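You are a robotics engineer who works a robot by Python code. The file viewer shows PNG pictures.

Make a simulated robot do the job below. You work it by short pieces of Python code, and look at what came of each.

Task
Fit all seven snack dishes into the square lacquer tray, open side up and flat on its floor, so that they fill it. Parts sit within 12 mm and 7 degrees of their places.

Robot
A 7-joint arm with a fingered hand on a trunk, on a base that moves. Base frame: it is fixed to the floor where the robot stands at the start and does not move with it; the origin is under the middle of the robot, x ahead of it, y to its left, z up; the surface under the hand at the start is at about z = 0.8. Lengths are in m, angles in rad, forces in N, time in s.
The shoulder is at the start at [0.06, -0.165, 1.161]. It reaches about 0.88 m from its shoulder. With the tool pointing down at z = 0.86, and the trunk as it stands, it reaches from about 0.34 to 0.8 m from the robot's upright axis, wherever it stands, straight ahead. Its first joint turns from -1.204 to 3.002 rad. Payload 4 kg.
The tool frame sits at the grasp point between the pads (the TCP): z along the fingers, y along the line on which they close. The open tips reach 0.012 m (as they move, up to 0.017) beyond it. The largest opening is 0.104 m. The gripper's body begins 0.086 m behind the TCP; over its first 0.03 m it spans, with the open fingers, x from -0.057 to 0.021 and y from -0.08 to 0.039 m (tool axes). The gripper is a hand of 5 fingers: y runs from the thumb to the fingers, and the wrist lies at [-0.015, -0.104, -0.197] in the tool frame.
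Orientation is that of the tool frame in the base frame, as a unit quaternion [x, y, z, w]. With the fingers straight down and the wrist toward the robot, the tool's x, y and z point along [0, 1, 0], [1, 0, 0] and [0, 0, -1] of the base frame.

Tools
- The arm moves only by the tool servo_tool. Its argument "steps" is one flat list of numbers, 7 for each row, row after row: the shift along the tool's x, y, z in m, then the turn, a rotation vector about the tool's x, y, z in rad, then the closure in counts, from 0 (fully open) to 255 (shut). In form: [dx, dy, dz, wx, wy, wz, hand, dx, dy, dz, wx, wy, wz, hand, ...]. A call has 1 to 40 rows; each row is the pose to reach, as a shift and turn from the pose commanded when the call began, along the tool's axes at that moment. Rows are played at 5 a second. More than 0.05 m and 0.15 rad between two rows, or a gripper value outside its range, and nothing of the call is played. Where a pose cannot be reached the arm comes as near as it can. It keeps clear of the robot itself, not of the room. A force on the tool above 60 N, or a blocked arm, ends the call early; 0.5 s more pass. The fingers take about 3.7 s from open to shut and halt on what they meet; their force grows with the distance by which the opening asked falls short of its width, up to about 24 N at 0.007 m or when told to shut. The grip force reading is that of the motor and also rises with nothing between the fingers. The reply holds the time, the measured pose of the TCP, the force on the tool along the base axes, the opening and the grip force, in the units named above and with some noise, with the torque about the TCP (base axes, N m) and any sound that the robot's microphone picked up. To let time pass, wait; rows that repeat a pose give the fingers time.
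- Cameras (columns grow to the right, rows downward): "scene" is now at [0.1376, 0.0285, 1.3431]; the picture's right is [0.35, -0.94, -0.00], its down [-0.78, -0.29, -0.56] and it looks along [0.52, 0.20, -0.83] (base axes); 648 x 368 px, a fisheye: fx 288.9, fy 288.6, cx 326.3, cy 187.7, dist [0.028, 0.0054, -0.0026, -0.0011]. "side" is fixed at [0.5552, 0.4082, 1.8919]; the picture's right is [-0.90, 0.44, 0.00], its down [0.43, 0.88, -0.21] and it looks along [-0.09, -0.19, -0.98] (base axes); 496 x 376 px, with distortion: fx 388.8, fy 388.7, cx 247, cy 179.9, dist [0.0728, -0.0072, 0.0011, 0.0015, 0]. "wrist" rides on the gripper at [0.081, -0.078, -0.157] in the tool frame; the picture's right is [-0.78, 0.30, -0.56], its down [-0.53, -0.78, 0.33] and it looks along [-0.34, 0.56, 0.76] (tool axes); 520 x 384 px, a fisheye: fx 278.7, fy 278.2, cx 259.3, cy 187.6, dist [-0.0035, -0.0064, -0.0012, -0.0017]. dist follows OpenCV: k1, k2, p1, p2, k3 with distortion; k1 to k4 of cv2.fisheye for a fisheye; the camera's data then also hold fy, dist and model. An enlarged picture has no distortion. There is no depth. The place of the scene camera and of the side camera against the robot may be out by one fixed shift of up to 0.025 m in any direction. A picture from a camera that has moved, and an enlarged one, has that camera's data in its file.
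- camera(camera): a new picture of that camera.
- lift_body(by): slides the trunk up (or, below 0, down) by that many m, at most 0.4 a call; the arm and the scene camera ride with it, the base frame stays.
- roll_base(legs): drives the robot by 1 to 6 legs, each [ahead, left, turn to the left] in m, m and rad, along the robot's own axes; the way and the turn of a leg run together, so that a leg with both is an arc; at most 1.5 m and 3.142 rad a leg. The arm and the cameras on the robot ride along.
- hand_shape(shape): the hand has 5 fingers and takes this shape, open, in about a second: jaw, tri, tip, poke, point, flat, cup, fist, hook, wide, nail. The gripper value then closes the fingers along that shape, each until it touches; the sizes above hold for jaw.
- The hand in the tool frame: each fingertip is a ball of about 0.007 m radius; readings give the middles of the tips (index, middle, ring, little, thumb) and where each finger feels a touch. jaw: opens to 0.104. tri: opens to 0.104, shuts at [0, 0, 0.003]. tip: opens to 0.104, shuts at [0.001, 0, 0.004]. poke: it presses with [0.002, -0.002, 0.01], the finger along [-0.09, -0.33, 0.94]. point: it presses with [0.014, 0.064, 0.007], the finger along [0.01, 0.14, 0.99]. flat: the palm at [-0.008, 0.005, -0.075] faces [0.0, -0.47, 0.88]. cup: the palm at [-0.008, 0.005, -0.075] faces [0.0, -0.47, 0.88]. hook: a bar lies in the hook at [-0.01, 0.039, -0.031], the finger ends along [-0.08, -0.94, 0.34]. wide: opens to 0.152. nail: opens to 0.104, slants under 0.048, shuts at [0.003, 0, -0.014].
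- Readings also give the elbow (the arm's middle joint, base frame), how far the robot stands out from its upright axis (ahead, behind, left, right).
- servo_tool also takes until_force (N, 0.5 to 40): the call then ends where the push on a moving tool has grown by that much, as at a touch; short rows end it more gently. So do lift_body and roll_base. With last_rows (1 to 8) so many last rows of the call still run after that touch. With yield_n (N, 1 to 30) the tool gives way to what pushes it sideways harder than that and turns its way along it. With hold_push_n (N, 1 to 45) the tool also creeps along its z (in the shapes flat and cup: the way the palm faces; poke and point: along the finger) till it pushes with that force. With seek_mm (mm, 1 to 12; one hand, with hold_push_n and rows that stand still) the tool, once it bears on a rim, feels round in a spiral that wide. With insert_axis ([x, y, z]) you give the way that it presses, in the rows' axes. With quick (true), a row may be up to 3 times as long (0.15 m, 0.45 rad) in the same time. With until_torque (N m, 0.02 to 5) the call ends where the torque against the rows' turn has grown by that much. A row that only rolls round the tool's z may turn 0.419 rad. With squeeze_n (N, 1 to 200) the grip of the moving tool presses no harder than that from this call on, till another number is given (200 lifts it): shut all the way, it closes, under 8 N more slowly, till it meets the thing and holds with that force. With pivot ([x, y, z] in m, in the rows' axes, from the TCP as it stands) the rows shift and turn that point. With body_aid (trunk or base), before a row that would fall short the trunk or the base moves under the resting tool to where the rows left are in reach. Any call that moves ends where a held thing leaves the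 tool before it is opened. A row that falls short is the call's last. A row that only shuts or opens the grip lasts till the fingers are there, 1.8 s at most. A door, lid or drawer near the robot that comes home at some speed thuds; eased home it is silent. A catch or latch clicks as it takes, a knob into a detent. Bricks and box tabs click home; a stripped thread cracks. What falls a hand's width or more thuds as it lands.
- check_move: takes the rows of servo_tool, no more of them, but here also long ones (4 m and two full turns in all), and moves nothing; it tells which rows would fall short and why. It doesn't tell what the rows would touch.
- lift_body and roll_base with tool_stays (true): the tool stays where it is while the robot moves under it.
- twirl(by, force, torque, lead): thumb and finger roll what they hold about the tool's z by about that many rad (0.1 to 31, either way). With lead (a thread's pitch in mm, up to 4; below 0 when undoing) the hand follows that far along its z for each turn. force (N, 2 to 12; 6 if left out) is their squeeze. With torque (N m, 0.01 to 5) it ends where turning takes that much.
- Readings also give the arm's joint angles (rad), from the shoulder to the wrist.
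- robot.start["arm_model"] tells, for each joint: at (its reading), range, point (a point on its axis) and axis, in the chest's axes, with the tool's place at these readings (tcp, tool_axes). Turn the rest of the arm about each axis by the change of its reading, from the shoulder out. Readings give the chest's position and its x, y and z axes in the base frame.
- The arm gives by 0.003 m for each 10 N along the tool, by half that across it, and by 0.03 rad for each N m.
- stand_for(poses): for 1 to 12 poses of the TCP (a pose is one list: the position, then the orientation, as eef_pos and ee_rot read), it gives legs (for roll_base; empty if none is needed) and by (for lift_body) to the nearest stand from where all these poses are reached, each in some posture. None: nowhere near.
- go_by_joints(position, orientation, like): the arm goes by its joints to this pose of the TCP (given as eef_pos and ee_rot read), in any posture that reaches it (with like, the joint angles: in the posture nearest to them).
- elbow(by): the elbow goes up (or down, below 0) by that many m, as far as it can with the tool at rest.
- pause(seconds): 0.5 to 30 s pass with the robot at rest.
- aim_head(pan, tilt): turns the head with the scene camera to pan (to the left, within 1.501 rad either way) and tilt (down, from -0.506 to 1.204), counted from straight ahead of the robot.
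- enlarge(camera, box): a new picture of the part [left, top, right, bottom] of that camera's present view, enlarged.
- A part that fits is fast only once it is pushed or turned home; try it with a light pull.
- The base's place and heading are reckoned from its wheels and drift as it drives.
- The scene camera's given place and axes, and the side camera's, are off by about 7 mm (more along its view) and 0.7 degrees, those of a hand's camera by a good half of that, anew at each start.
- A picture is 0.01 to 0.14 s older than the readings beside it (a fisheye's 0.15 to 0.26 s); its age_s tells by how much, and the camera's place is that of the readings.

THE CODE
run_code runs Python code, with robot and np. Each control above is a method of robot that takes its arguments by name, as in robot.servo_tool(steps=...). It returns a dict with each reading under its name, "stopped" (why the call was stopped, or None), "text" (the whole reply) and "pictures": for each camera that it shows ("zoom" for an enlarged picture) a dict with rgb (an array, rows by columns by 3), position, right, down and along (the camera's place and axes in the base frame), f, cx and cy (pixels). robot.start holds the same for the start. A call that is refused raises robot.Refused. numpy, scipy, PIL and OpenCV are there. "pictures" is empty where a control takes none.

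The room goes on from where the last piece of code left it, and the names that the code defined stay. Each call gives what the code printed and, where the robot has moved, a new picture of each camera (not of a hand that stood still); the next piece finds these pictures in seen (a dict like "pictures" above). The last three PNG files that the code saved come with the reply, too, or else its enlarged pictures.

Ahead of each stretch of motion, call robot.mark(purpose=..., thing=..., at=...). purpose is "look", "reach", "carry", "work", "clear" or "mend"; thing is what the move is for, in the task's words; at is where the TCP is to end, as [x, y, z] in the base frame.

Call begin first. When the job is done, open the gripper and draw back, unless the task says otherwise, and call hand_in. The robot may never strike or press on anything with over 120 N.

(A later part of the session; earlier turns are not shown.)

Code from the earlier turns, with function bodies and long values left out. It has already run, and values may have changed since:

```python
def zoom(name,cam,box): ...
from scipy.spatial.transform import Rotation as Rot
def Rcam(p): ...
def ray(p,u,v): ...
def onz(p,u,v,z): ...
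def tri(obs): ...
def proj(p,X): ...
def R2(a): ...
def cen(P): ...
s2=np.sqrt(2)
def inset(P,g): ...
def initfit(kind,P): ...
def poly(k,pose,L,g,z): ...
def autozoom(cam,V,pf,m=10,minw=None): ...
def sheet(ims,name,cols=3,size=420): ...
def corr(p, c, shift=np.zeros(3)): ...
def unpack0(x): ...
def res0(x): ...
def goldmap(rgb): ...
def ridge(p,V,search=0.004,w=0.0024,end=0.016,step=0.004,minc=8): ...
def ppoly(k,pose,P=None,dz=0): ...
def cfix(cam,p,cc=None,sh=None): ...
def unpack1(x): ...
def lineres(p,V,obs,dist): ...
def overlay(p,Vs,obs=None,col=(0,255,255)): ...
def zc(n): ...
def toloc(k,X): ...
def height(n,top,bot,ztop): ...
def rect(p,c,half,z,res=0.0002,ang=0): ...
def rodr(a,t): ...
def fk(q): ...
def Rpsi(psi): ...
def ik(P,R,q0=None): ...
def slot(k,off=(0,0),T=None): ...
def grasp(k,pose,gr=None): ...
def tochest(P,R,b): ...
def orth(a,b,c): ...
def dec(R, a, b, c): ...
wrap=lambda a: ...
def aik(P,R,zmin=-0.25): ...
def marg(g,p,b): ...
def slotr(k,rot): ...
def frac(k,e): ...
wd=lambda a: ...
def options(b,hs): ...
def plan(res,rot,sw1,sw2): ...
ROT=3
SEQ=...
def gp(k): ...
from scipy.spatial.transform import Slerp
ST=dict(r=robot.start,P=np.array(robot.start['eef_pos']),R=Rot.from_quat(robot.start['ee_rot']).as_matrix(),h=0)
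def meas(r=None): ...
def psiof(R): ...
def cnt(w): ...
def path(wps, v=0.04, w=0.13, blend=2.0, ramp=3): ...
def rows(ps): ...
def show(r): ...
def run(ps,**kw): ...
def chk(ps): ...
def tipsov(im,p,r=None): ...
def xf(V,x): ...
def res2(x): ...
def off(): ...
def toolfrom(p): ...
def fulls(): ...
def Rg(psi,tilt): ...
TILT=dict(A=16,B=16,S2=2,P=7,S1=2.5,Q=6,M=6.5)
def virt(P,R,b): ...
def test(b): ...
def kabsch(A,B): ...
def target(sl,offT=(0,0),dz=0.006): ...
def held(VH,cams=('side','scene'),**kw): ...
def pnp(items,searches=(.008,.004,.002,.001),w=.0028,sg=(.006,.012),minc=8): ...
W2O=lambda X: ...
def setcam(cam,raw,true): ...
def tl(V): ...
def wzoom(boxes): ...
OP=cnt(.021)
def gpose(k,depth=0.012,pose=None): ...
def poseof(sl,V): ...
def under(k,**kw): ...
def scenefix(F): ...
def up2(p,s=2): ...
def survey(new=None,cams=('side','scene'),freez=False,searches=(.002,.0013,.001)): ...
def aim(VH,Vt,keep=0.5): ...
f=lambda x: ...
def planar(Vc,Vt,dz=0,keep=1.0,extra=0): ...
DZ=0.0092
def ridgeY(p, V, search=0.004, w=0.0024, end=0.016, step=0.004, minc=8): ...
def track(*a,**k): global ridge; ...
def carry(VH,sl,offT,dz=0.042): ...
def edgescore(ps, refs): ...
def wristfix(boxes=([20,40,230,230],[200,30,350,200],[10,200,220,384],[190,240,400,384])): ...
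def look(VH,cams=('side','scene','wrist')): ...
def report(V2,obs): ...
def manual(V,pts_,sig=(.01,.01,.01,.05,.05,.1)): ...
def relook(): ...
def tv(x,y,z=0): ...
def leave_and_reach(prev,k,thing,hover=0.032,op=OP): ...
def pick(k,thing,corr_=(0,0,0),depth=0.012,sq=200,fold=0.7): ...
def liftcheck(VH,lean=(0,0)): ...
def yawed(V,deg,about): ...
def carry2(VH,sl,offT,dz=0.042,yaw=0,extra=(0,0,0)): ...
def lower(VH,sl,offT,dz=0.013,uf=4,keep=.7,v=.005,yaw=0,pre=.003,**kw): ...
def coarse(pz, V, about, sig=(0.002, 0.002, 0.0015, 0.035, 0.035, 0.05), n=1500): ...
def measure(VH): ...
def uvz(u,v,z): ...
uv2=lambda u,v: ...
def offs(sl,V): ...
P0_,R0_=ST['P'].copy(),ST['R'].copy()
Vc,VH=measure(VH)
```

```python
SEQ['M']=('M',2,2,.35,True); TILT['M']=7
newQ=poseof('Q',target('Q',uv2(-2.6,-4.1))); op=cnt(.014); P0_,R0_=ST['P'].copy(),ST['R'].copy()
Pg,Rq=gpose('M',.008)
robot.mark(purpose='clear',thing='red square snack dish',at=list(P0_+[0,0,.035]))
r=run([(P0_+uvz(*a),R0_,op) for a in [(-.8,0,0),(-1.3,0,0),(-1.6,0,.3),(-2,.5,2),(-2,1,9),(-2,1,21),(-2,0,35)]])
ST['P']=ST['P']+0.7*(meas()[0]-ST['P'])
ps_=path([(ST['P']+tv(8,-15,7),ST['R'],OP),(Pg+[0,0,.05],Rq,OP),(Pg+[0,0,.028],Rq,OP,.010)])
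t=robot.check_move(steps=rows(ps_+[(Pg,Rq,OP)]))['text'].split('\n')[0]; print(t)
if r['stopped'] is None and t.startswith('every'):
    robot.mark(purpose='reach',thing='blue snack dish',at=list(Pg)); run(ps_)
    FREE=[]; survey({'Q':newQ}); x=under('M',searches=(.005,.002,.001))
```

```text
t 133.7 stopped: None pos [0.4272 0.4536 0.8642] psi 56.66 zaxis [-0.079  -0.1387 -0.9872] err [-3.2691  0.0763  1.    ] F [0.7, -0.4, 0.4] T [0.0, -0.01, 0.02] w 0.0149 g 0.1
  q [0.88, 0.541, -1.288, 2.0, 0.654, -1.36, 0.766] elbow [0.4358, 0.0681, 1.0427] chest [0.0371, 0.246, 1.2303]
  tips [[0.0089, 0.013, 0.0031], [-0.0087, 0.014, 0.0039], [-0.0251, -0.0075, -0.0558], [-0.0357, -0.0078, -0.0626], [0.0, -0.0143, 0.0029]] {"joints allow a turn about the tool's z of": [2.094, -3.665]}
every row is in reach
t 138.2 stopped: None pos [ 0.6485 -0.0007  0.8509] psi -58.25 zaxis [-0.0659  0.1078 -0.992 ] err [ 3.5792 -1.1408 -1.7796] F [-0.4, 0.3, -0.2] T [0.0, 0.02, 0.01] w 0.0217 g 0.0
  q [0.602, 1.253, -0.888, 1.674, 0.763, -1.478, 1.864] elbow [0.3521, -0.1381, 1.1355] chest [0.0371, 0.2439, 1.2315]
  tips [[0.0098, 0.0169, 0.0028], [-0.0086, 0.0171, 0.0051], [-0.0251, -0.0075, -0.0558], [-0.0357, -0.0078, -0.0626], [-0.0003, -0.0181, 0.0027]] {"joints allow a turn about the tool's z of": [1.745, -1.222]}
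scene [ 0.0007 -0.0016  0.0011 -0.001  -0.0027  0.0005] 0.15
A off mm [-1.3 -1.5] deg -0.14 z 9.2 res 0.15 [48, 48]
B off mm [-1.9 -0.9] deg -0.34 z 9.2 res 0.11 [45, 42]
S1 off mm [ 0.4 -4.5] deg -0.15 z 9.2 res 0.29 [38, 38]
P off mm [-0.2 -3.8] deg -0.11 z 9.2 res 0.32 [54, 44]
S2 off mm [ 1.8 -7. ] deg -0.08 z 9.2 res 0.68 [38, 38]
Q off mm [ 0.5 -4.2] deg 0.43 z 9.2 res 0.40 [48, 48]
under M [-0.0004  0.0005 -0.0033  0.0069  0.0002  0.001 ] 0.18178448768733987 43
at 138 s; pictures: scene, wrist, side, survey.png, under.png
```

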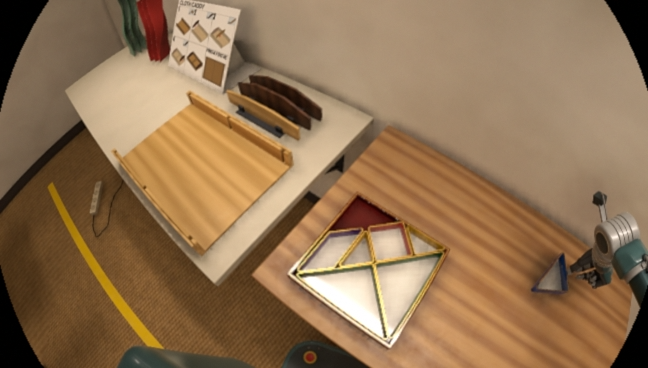

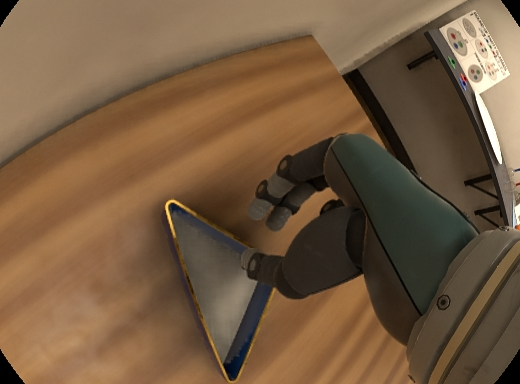

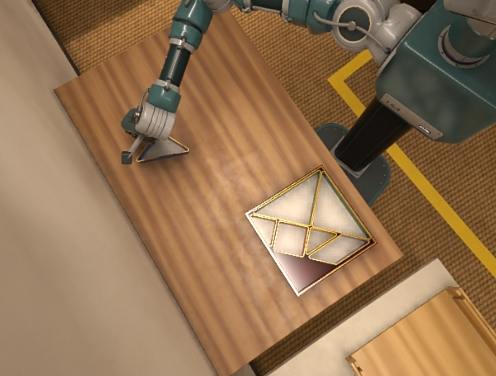

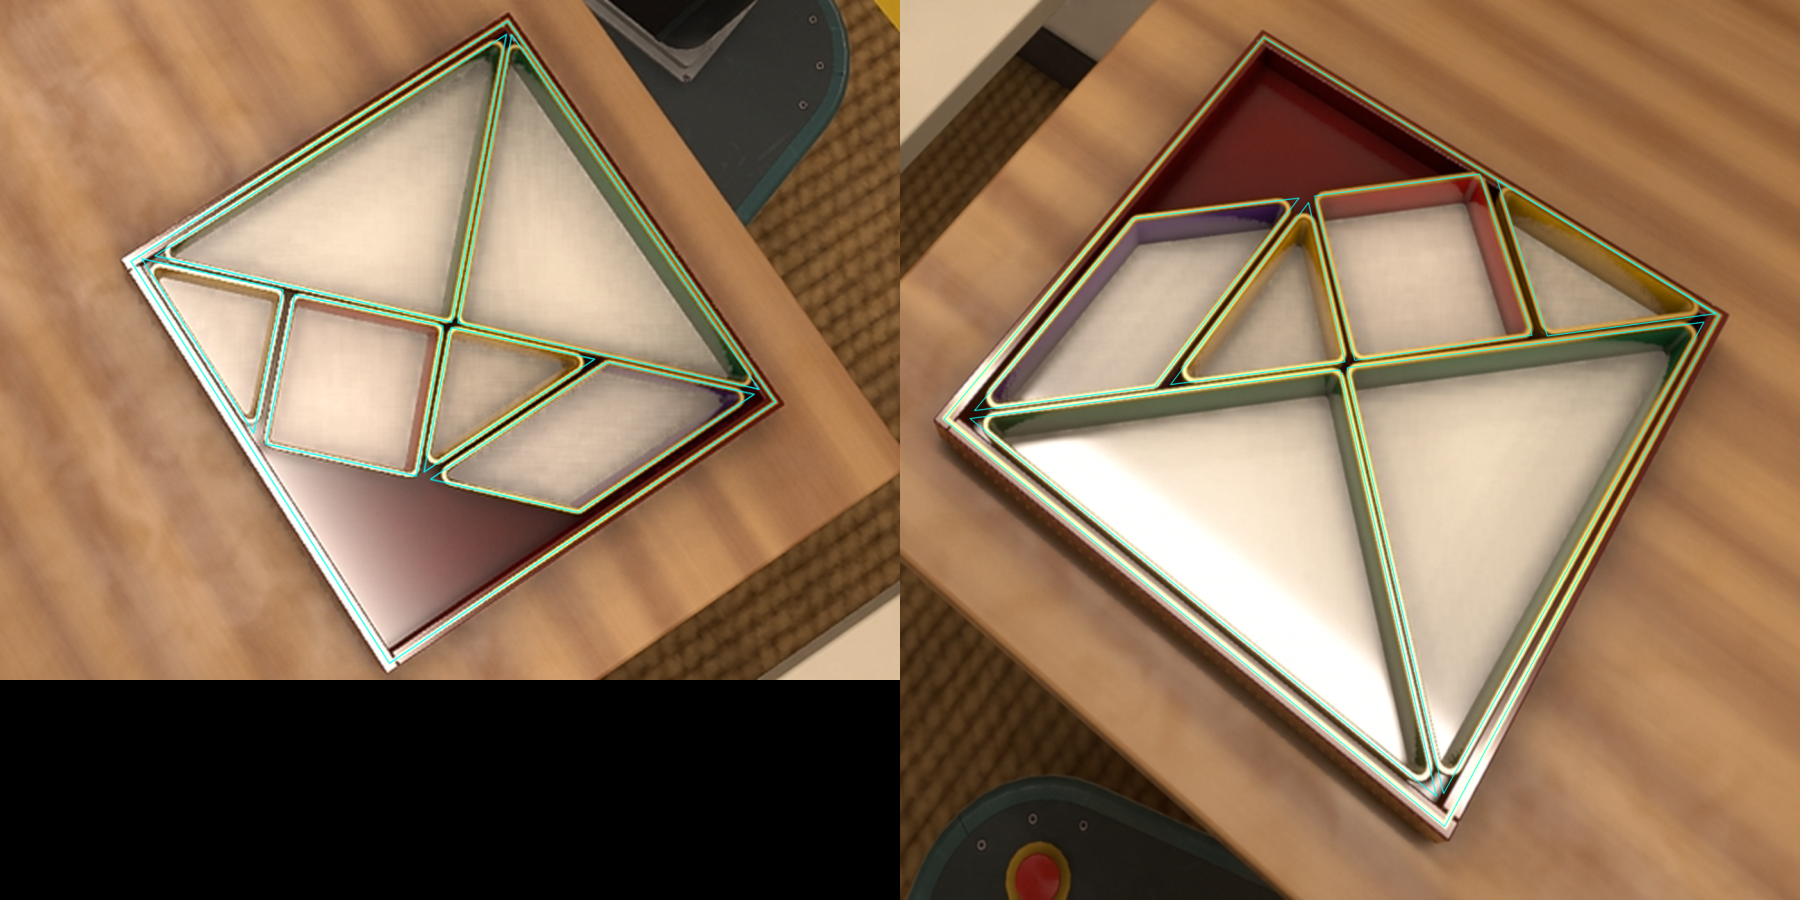

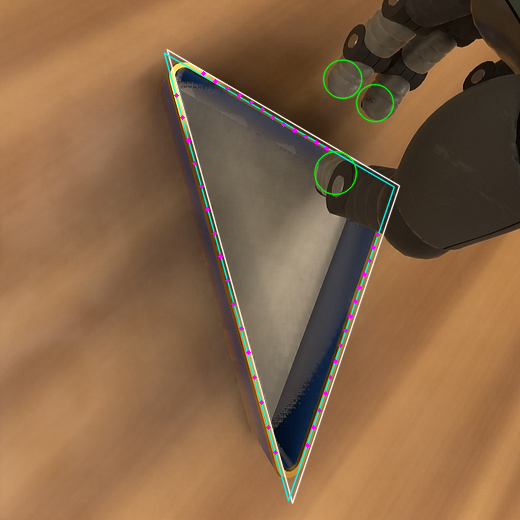

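```python
VH=pick('M','blue snack dish',np.array([0,0,0.]),depth=.0075,fold=.9)
if VH is not None: VH=liftcheck(VH,(-.004,.006))
```

```text
t 139.7 stopped: None pos [0.6443 0.001  0.8268] psi -58.03 zaxis [-0.0596  0.0992 -0.9933] err [-0.6208  0.5592  1.6204] F [-0.6, -0.5, 1.1] T [0.01, -0.01, 0.03] w 0.0217 g 0.1
  q [0.567, 1.227, -0.906, 1.651, 0.721, -1.442, 1.895] elbow [0.3538, -0.133, 1.1292] chest [0.0371, 0.244, 1.2315]
  tips [[0.0098, 0.0169, 0.0028], [-0.0086, 0.0171, 0.0051], [-0.0251, -0.0075, -0.0558], [-0.0357, -0.0078, -0.0626], [-0.0003, -0.0181, 0.0027]] {"joints allow a turn about the tool's z of": [1.745, -1.222]}
t 141.8 stopped: None pos [0.6443 0.0011 0.8268] psi -58.03 zaxis [-0.0596  0.0992 -0.9933] err [-0.6208  0.6592  1.6204] F [-0.6, 0.0, 0.8] T [-0.01, 0.02, 0.0] w 0.0002 g 23.8
  q [0.567, 1.225, -0.906, 1.651, 0.721, -1.442, 1.895] elbow [0.3531, -0.1364, 1.1308] chest [0.0372, 0.244, 1.2315]
  tips [[0.0066, 0.0067, 0.0032], [-0.0101, 0.0044, 0.0042], [-0.0255, -0.0072, -0.0608], [-0.0357, -0.0078, -0.0672], [-0.0013, -0.0075, 0.003]] {'mean force': [0.16, -0.13, -0.05], 'touch': [[0.0057, 0.0016, 0.0036], [-0.0102, 0.0016, 0.0042], None, None, [-0.0009, -0.002, 0.0023]], "joints allow a turn about the tool's z of": [1.745, -1.222]}
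t 143.4 stopped: None pos [0.6401 0.0074 0.8766] psi -58.03 zaxis [-0.0596  0.0992 -0.9933] err [-0.8208  0.9592  1.4204] F [0.9, -0.2, -1.2] T [-0.04, -0.01, -0.01] w 0.0002 g 24.5
  q [0.609, 1.281, -0.857, 1.752, 0.777, -1.546, 1.881] elbow [0.3512, -0.145, 1.1493] chest [0.0372, 0.2439, 1.2315]
  tips [[0.0089, 0.0043, 0.003], [-0.0101, 0.0044, 0.0042], [-0.0248, -0.0051, -0.065], [-0.0372, -0.0064, -0.0701], [0.0014, -0.0068, 0.0034]] {'touch': [[0.0084, 0.0003, 0.0049], [-0.0108, 0.0017, 0.0037], None, None, [-0.0003, -0.0012, 0.0024]], "joints allow a turn about the tool's z of": [1.571, -1.222]}
0.1043593947262773 [[ 0.7002  0.0477  0.8825]
 [ 0.5454  0.0841  0.8762]
 [ 0.6045 -0.0116  0.8797]] 
 [[ 0.0733 -0.0013 -0.0029]
 [-0.0385 -0.1138  0.01  ]
 [-0.0392 -0.002  -0.003 ]] 
 [[ 0.0723 -0.003  -0.0054]
 [-0.0398 -0.1144  0.0136]
 [-0.0402 -0.0031 -0.0029]]
at 143 s; pictures: scene, wrist, side, sheet.png
```

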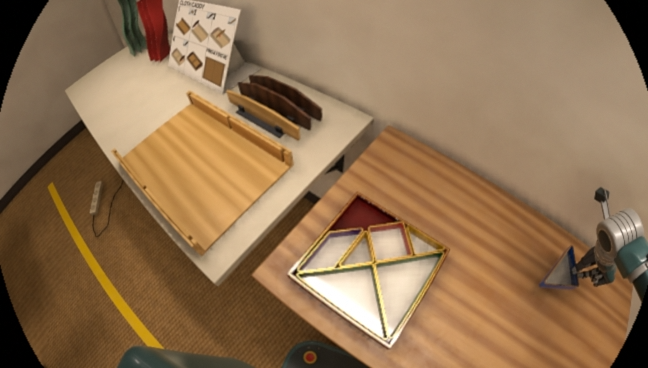

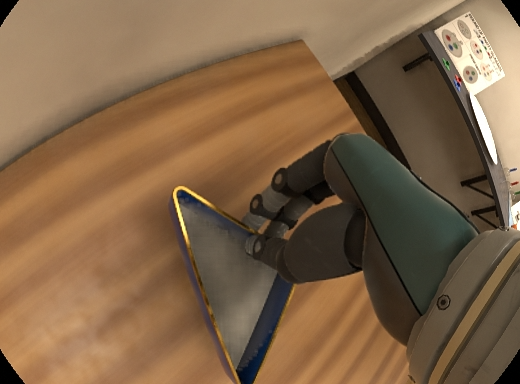

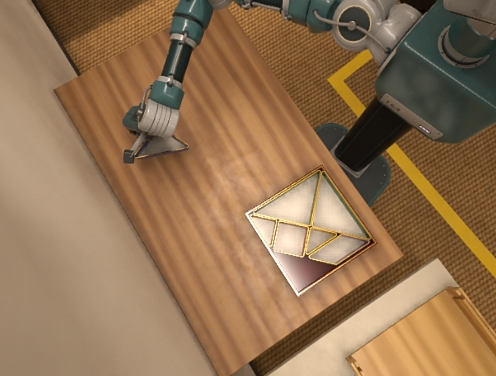

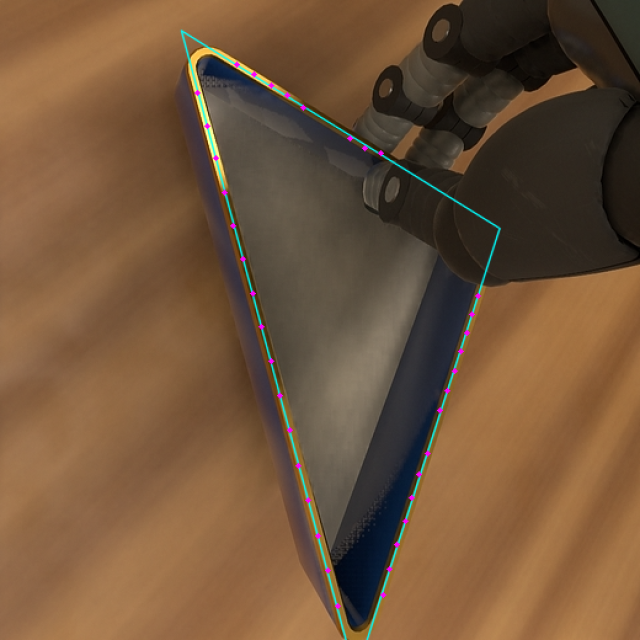

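```python
ST['P']=ST['P']+0.5*(meas()[0]-ST['P'])
if carry2(VH,'M',(0.0005,0.0005),dz=.045):
    Vc,VH=measure(VH); offs('M',Vc)
```

```text
28 every row is in reach
t 149.4 stopped: None pos [0.41   0.5453 0.8671] psi 97.13 zaxis [ 0.0448 -0.1411 -0.989 ] err [-1.5945  1.2346 -3.5322] F [0.1, 0.1, -1.1] T [0.07, -0.02, -0.04] w 0.0002 g 24.2
  q [1.018, 0.319, -1.349, 1.689, 1.023, -1.157, 0.0] elbow [0.4502, 0.1526, 1.0631] chest [0.0363, 0.2484, 1.2315]
  tips [[0.0062, 0.0074, 0.0038], [-0.0075, 0.0039, 0.0034], [-0.0248, -0.0051, -0.065], [-0.0369, -0.0052, -0.0697], [0.0007, -0.0056, 0.0028]] {'touch': [[0.0068, 0.0029, 0.0039], [-0.0066, -0.0003, 0.0046], None, None, [0.0, -0.0023, 0.001]], "joints allow a turn about the tool's z of": [1.571, -2.793]}
pnp [ 0.0018 -0.0033 -0.0004 -0.0015 -0.0027  0.0044] 0.35 [ 0.001  -0.0017  0.0013 -0.001  -0.0026  0.0012] 0.14
fit [ 0.      0.0002 -0.0009 -0.0121 -0.0031 -0.0014] 0.21 [14, 32, 27]
in tray [[3.4, 139.7, 36.1], [86.1, 4.1, 45.5], [112.4, 113.5, 45.5]]
in hand [[73.0, 17.8, -3.5], [-9.4, -117.8, 9.2], [-36.1, -9.6, -5.9]]
offsets [[-1.6, 22.2, 26.9], [-31.4, -1.0, 36.3], [-5.1, -4.1, 36.3]] yaw -13.54
  u [ 14.5 -22.9  -6.5] v [16.8 21.6  0.7]
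at 149 s; pictures: scene, wrist, side, sheet.png
```

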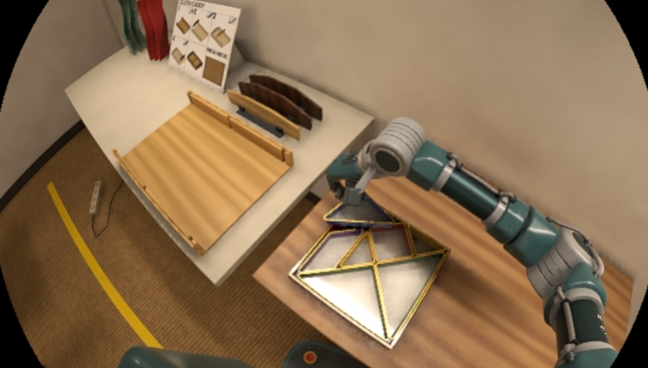

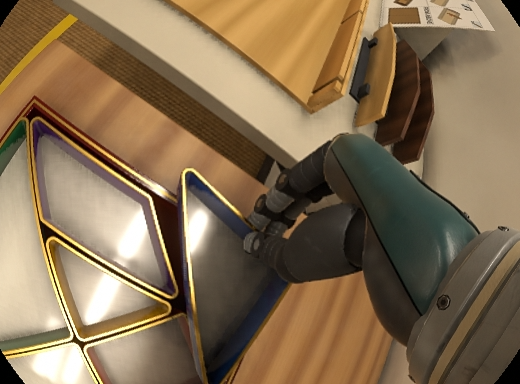

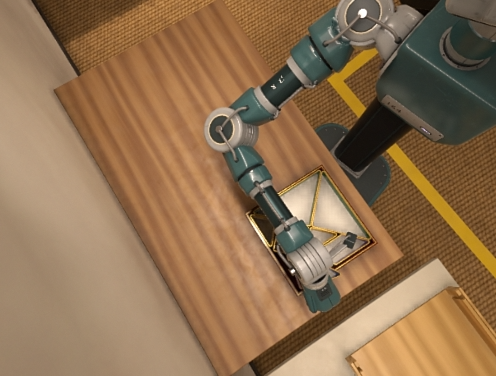

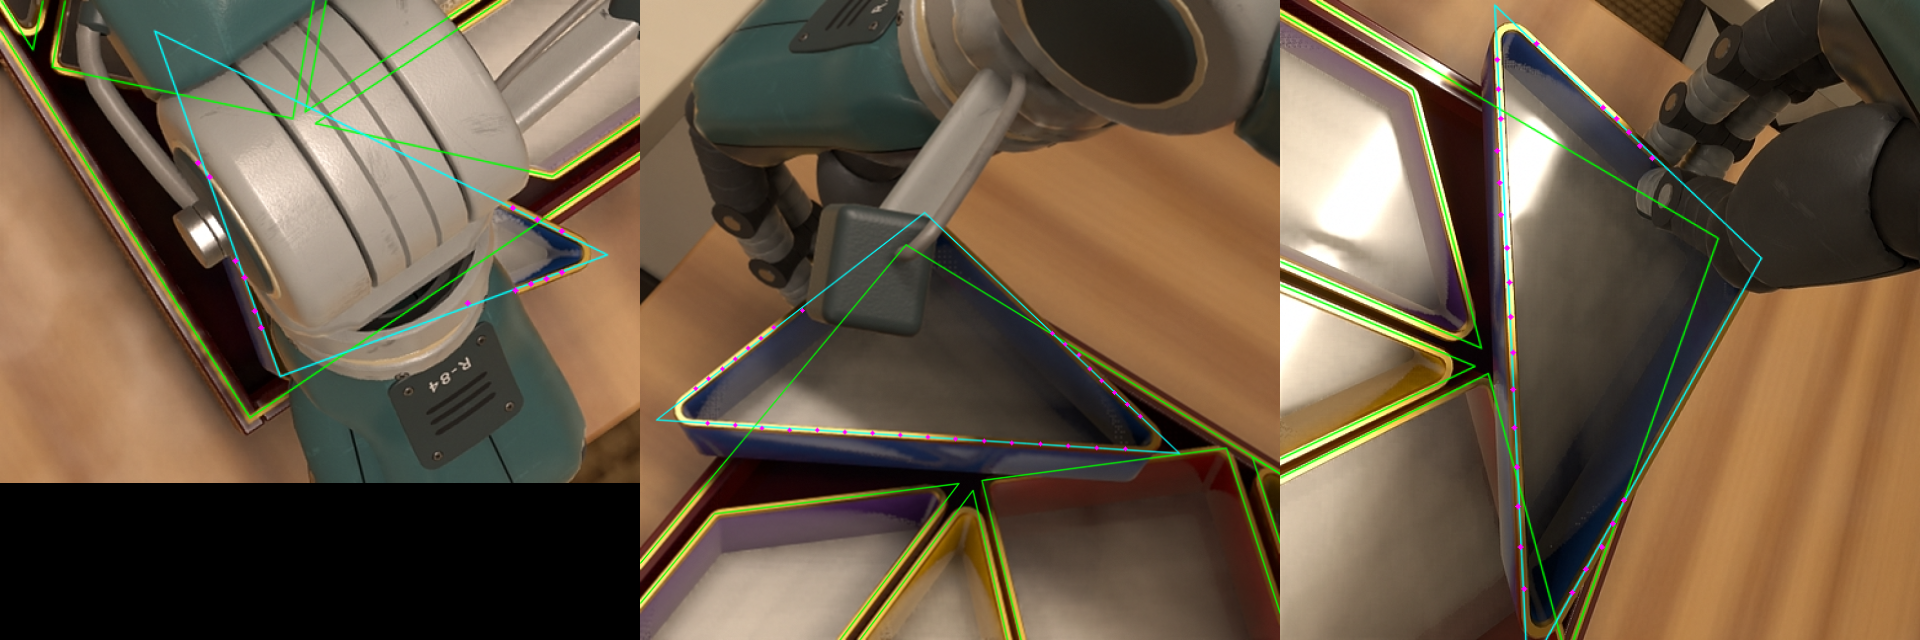

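```python
Pt,Rt=aim(VH,target('M',(0.0005,0.0005),dz=.040),.9)
r=run(path([(Pt,Rt,255,.003)],w=.05,blend=1.5),until_force=4)
Vc,VH=measure(VH); offs('M',Vc)
```

```text
t 151.1 stopped: None pos [0.4152 0.5424 0.8648] psi 111.13 zaxis [-0.0038 -0.1427 -0.9898] err [-0.7759  1.7547 -3.0749] F [-0.1, 0.2, -0.7] T [0.05, 0.02, -0.01] w 0.0002 g 24.0
  q [1.031, 0.305, -1.319, 1.555, 1.292, -1.166, -0.386] elbow [0.4513, 0.1561, 1.0672] chest [0.0365, 0.2484, 1.2315]
  tips [[0.007, 0.0071, 0.0043], [-0.0075, 0.0039, 0.0034], [-0.0248, -0.0051, -0.065], [-0.0369, -0.0052, -0.0697], [-0.0001, -0.0057, 0.0029]] {'touch': [[0.007, 0.0032, 0.0041], [-0.0074, 0.0004, 0.0049], None, None, [-0.0006, -0.0023, 0.0019]], "joints allow a turn about the tool's z of": [1.92, -2.443]}
pnp [-0.0005 -0.0035  0.0002 -0.0029  0.0112  0.016 ] 0.31 [ 0.0002 -0.0014  0.001  -0.0003 -0.002   0.0002] 0.1
fit [ 0.0001  0.0002 -0.001   0.004   0.0067  0.0027] 0.28 [12, 38, 39]
in tray [[6.8, 115.2, 40.4], [124.5, 8.1, 39.5], [119.2, 120.5, 40.2]]
in hand [[73.3, 14.5, -3.3], [-15.2, -117.1, 10.2], [-37.0, -8.0, -6.3]]
offsets [[1.8, -2.4, 31.2], [7.0, 3.1, 30.3], [1.7, 3.0, 31.0]] yaw 2.73
  u [-0.4  7.1  3.3] v [-2.9 -2.8  0.9]
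at 151 s; pictures: scene, wrist, side, sheet.png
```

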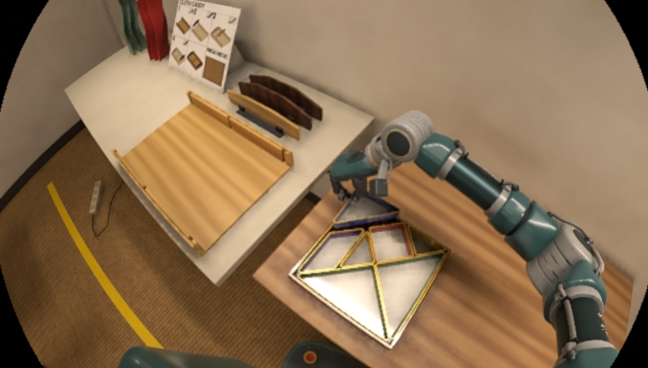

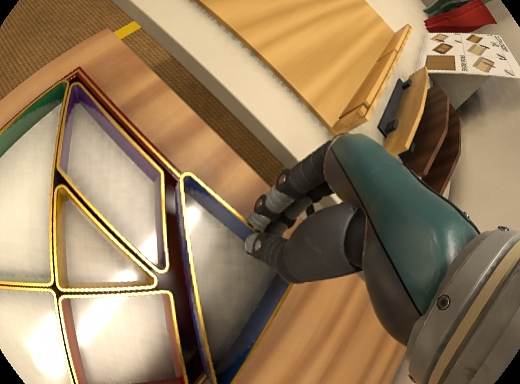

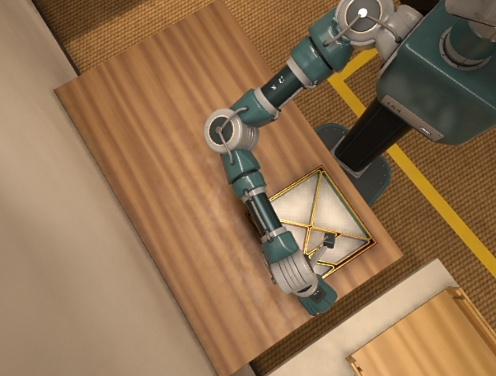

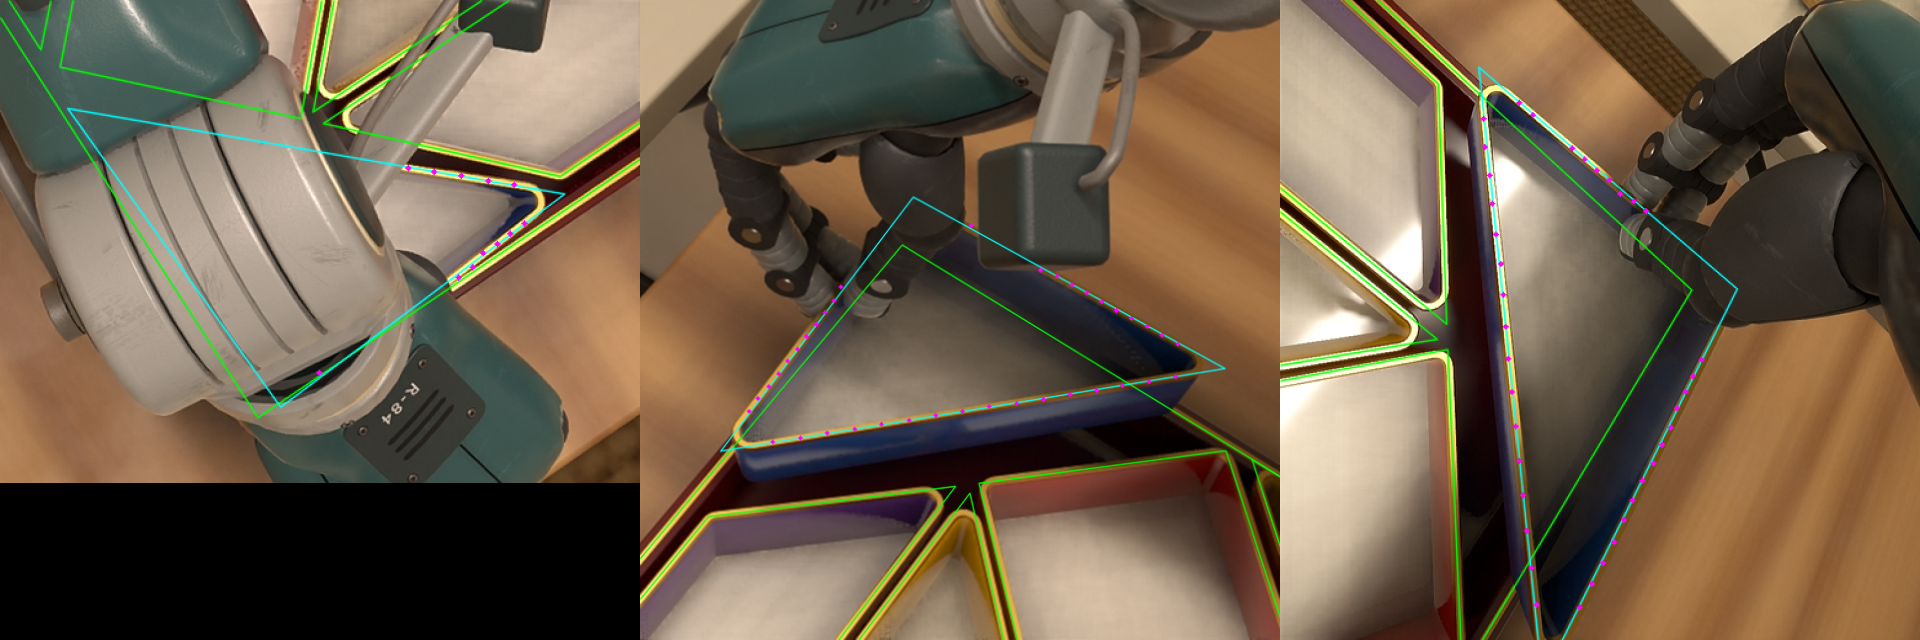

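```python
Pt,Rt=planar(Vc,target('M',(-0.001,-0.001)),dz=-0.009)
Pm=ST['P']+(Pt-ST['P'])*[.3,.3,.85]; Rm=Slerp([0,1],Rot.from_matrix([ST['R'],Rt]))(.5).as_matrix()
r=run(path([(Pm,Rm,255,.003),(Pt,Rt,255,.0015)],w=.015,blend=1),until_force=4)
Vc,VH=measure(VH); offs('M',Vc)
```

```text
move [-2.4 -2.5 -9. ] -2.73
t 152.8 stopped: None pos [0.4117 0.5373 0.8563] psi 108.34 zaxis [-0.0106 -0.1471 -0.9891] err [-1.8494 -0.8628 -2.5749] F [0.4, 0.2, 0.0] T [0.02, 0.07, 0.0] w 0.0002 g 23.9
  q [1.012, 0.319, -1.326, 1.578, 1.25, -1.148, -0.321] elbow [0.4477, 0.1543, 1.0614] chest [0.0363, 0.2484, 1.2315]
  tips [[0.0087, 0.0061, 0.0036], [-0.0085, 0.0064, 0.003], [-0.0248, -0.0051, -0.065], [-0.0369, -0.0052, -0.0697], [-0.001, -0.0061, 0.0014]] {'touch': [[0.0089, 0.0008, 0.0036], [-0.0078, 0.0019, 0.0047], None, None, [-0.0008, -0.0023, 0.0015]], "joints allow a turn about the tool's z of": [1.92, -2.443]}
pnp [ 0.0013 -0.0025 -0.0011 -0.0002  0.0011  0.0065] 0.3 [ 0.0007 -0.0015  0.001  -0.0004 -0.0023  0.0007] 0.12
fit [ 0.      0.0001 -0.0009 -0.0129  0.016   0.0041] 0.17 [8, 36, 40]
in tray [[6.7, 102.2, 37.7], [137.7, 12.1, 32.0], [116.9, 122.6, 28.0]]
in hand [[71.9, 1.2, -7.4], [-39.5, -111.5, 7.5], [-40.6, 0.5, -3.9]]
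offsets [[1.7, -15.3, 28.5], [20.2, 7.1, 22.8], [-0.6, 5.1, 18.8]] yaw 10.56
  u [-9.7 19.3  3.1] v [-12.   -9.3   4. ]
at 153 s; pictures: scene, wrist, side, sheet.png
```

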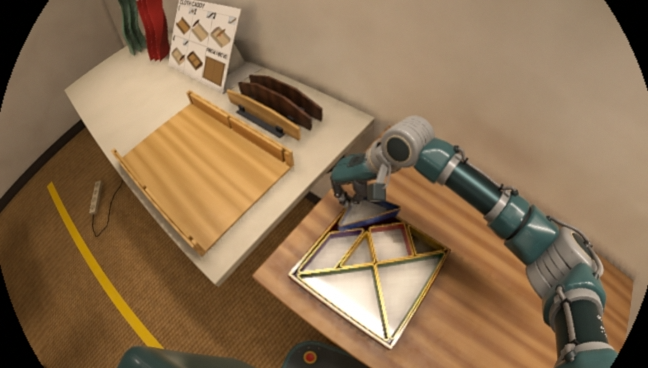

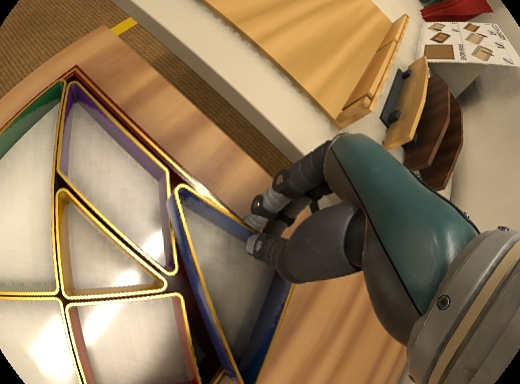

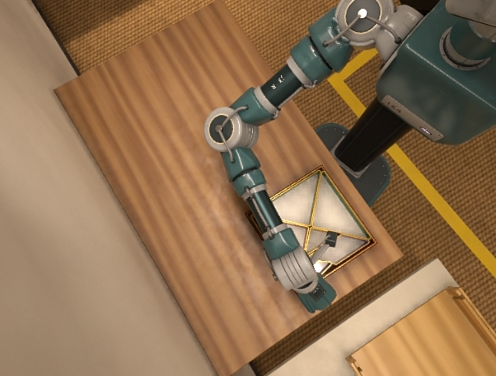

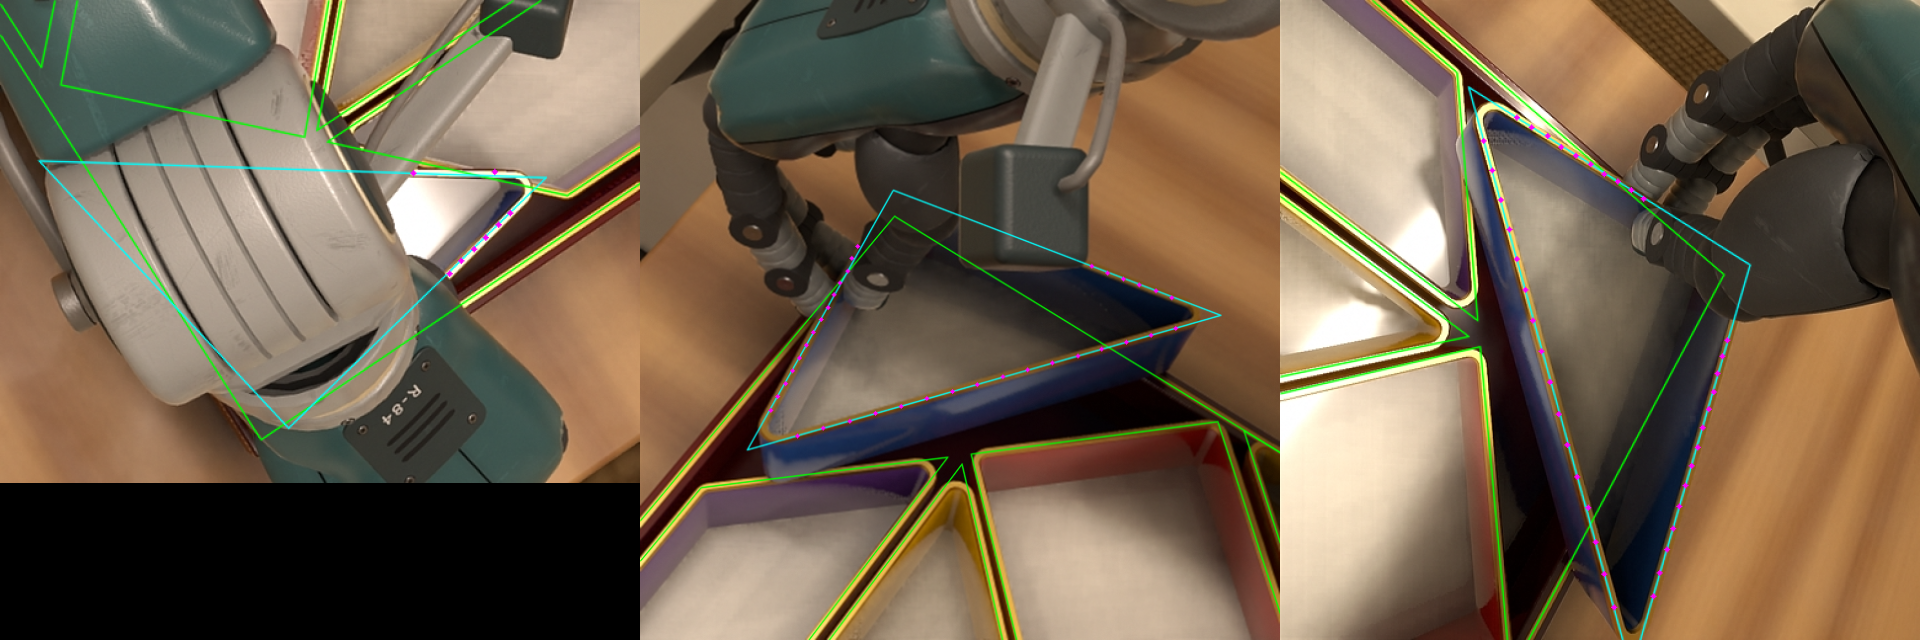

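```python
Pm,Rm=planar(Vc,target('M',(0,0)),dz=0.002)
Pt,Rt=aim(VH,target('M',(-0.0005,-0.0005),dz=.032),.9); Rt=Slerp([0,1],Rot.from_matrix([Rm,Rt]))(.8).as_matrix()
r=run(path([(Pm,Rm,255,.002),(Pt,Rt,255,.0015)],w=.04,blend=1),until_force=4)
Vc,VH=measure(VH); offs('M',Vc)
```

```text
move [-0.8  2.2  2. ] -10.52
t 154.7 stopped: None pos [0.4118 0.5411 0.8561] psi 97.58 zaxis [ 0.0265 -0.0984 -0.9948] err [-0.7646  1.101  -2.9745] F [-0.5, -1.5, -0.9] T [0.03, 0.0, 0.01] w 0.0002 g 23.8
  q [0.976, 0.354, -1.332, 1.689, 1.031, -1.096, -0.052] elbow [0.4409, 0.1402, 1.0521] chest [0.0362, 0.2482, 1.2315]
  tips [[0.0087, 0.0061, 0.0036], [-0.0088, 0.0067, 0.0031], [-0.0248, -0.0051, -0.065], [-0.0369, -0.0052, -0.0697], [-0.001, -0.0061, 0.0014]] {'touch': [[0.0093, 0.0021, 0.004], [-0.0096, 0.0011, 0.0039], None, None, [-0.0012, -0.0026, 0.0017]], "joints allow a turn about the tool's z of": [1.745, -2.793]}
pnp [ 0.0059 -0.0034 -0.0007 -0.0014 -0.0213  0.0143] 0.26 [ 0.0007 -0.0016  0.0015 -0.0008 -0.0023  0.0011] 0.17
fit [-0.0002  0.0002 -0.0008 -0.0017  0.0065  0.0046] 0.18 [22, 26, 32]
in tray [[4.8, 117.4, 33.5], [118.2, 5.7, 32.2], [117.3, 118.2, 31.1]]
in hand [[72.8, -0.2, -8.2], [-39.4, -112.2, 6.0], [-39.7, -0.2, -4.3]]
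offsets [[-0.2, -0.2, 24.3], [0.7, 0.7, 23.0], [-0.2, 0.7, 21.9]] yaw 0.43
  u [-0.2  1.   0.4] v [0.  0.  0.6]
at 155 s; pictures: scene, wrist, side, sheet.png
```

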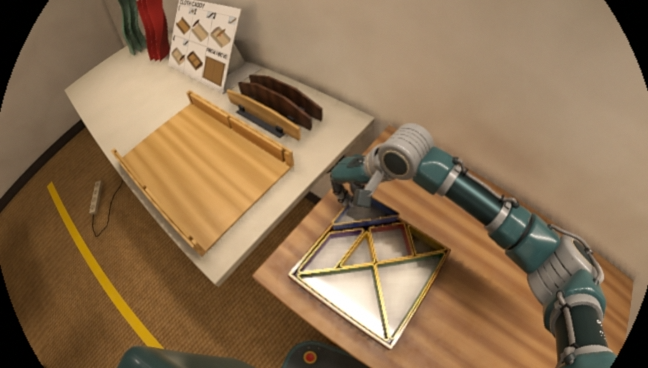

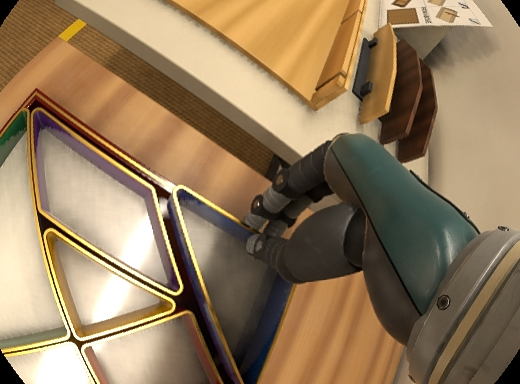

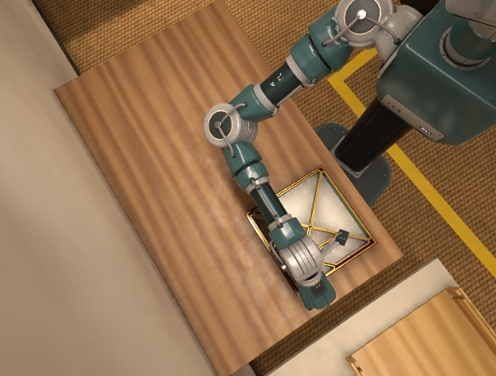

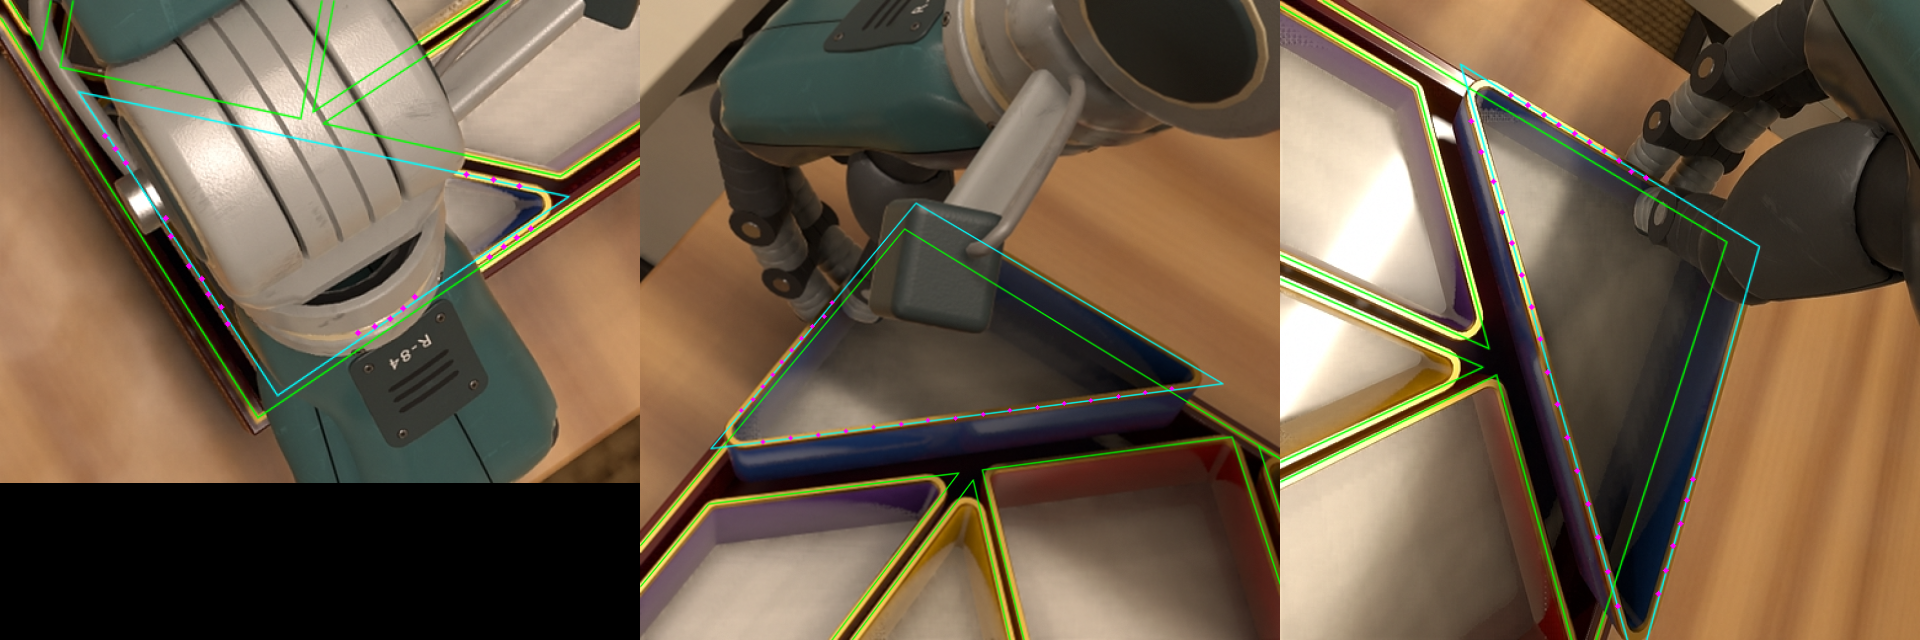

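```python
Pm,Rm=planar(Vc,target('M',(-0.0016,-0.0016)),dz=-0.002)
r=run(path([(Pm,Rm,255,.002),(Pm-[0,0,.0095],Rm,255,.003)],w=.02,blend=1),until_force=3)
Vc,VH=measure(VH); offs('M',Vc)
```

```text
move [-1.2 -2.2 -2. ] -0.43
t 156.2 stopped: None pos [0.4106 0.5378 0.8437] psi 97.00 zaxis [ 0.0283 -0.1023 -0.9944] err [-0.7886 -0.0488 -3.8745] F [0.0, -0.4, -1.0] T [0.05, -0.03, -0.03] w 0.0002 g 24.2
  q [0.958, 0.353, -1.342, 1.682, 1.005, -1.082, -0.044] elbow [0.4403, 0.1398, 1.0501] chest [0.0363, 0.2483, 1.2315]
  tips [[0.0087, 0.0061, 0.0036], [-0.0088, 0.0067, 0.0031], [-0.0248, -0.0051, -0.065], [-0.0369, -0.0052, -0.0697], [-0.001, -0.0061, 0.0014]] {'touch': [[0.0091, 0.0023, 0.0042], [-0.0091, 0.0011, 0.0038], None, None, [-0.0012, -0.0023, 0.0031]], "joints allow a turn about the tool's z of": [1.745, -2.793]}
pnp [ 0.003  -0.004  -0.0006 -0.0022 -0.0033  0.003 ] 0.2 [ 0.0013 -0.0015  0.0008 -0.0003 -0.0033  0.0013] 0.13
fit [-0.0005  0.0006 -0.0004  0.0103 -0.0048  0.0014] 0.33 [24, 30, 27]
in tray [[3.0, 116.8, 19.5], [114.9, 3.6, 21.8], [115.5, 116.2, 22.0]]
in hand [[73.0, 1.7, -6.9], [-38.8, -110.9, 4.4], [-39.5, 1.0, -7.6]]
offsets [[-2.0, -0.7, 10.3], [-2.6, -1.4, 12.6], [-2.0, -1.4, 12.8]] yaw -0.32
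  u [-1.9 -2.8 -2.4] v [0.9 0.9 0.5]
at 156 s; pictures: scene, wrist, side, sheet.png
```

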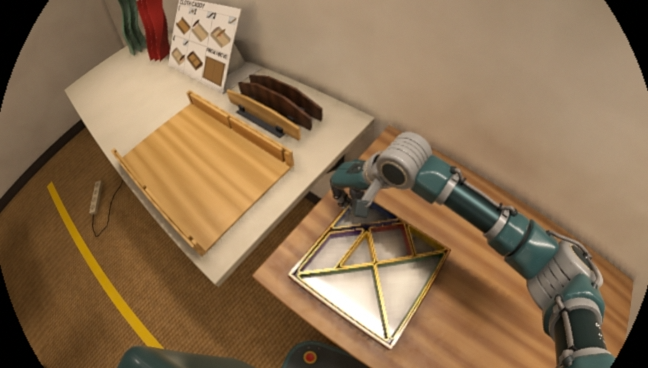

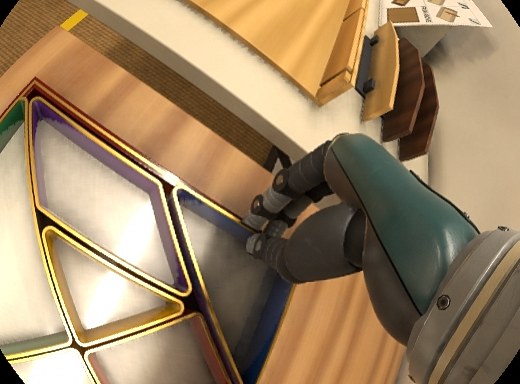

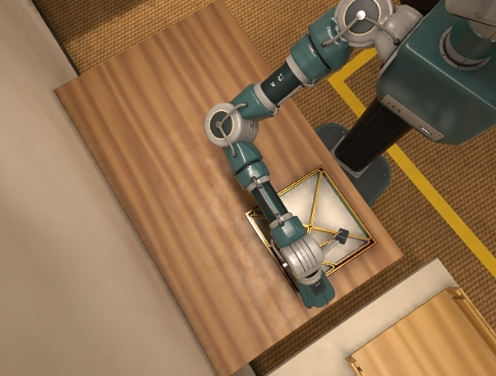

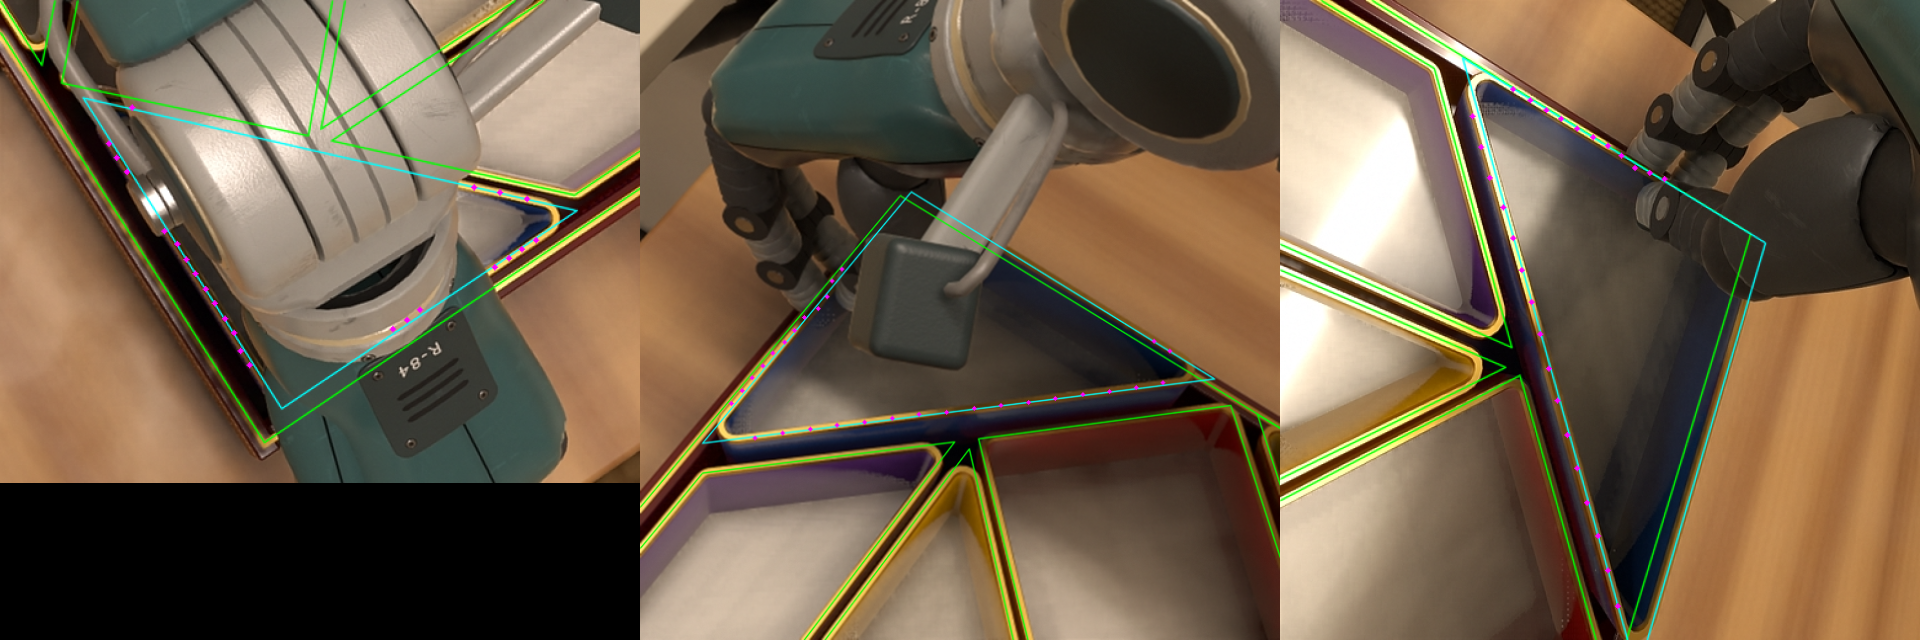

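```python
Rn=ST['R']@Rot.from_rotvec([-np.radians(3.5),0,0]).as_matrix()
r=run(path([(ST['P']+tv(.8,-.3,-2),Rn,255,.001),(ST['P']+tv(.8,-.3,-6),Rn,255,.001)],w=.02,blend=1),until_force=2.5)
Vc,VH=measure(VH); offs('M',Vc)
```

```text
t 158.6 stopped: None pos [0.4105 0.5389 0.8399] psi 97.00 zaxis [ 0.0205 -0.0408 -0.999 ] err [-1.7192  1.2513 -1.6745] F [0.4, 0.3, 0.5] T [0.06, 0.02, -0.04] w 0.0002 g 23.7
  q [0.92, 0.386, -1.328, 1.698, 0.997, -1.009, -0.07] elbow [0.4332, 0.1244, 1.039] chest [0.0362, 0.2482, 1.2315]
  tips [[0.0087, 0.0061, 0.0036], [-0.01, 0.0064, 0.0032], [-0.0248, -0.0051, -0.065], [-0.0369, -0.0052, -0.0697], [-0.001, -0.0061, 0.0014]] {'touch': [[0.0074, 0.0034, 0.0051], [-0.0092, 0.0006, 0.0035], None, None, [-0.0006, -0.0021, 0.0017]], "joints allow a turn about the tool's z of": [1.92, -2.793]}
pnp [ 0.0007 -0.0045 -0.0006 -0.0034 -0.0021  0.0034] 0.19 [ 0.0007 -0.0013  0.0013 -0.0004 -0.0023  0.0014] 0.16
fit [-0.0004  0.0004 -0.0007 -0.0231 -0.0031 -0.0007] 0.24 [26, 36, 38]
in tray [[3.5, 117.8, 10.9], [114.2, 3.5, 8.2], [115.9, 115.8, 15.8]]
in hand [[72.7, 2.2, -2.1], [-38.0, -111.8, 7.3], [-39.8, 0.1, -5.1]]
offsets [[-1.5, 0.2, 1.7], [-3.3, -1.5, -1.0], [-1.7, -1.8, 6.6]] yaw -0.93
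  u [-0.9 -3.4 -2.4] v [ 1.3  1.3 -0.1]
at 159 s; pictures: scene, wrist, side, sheet.png
```

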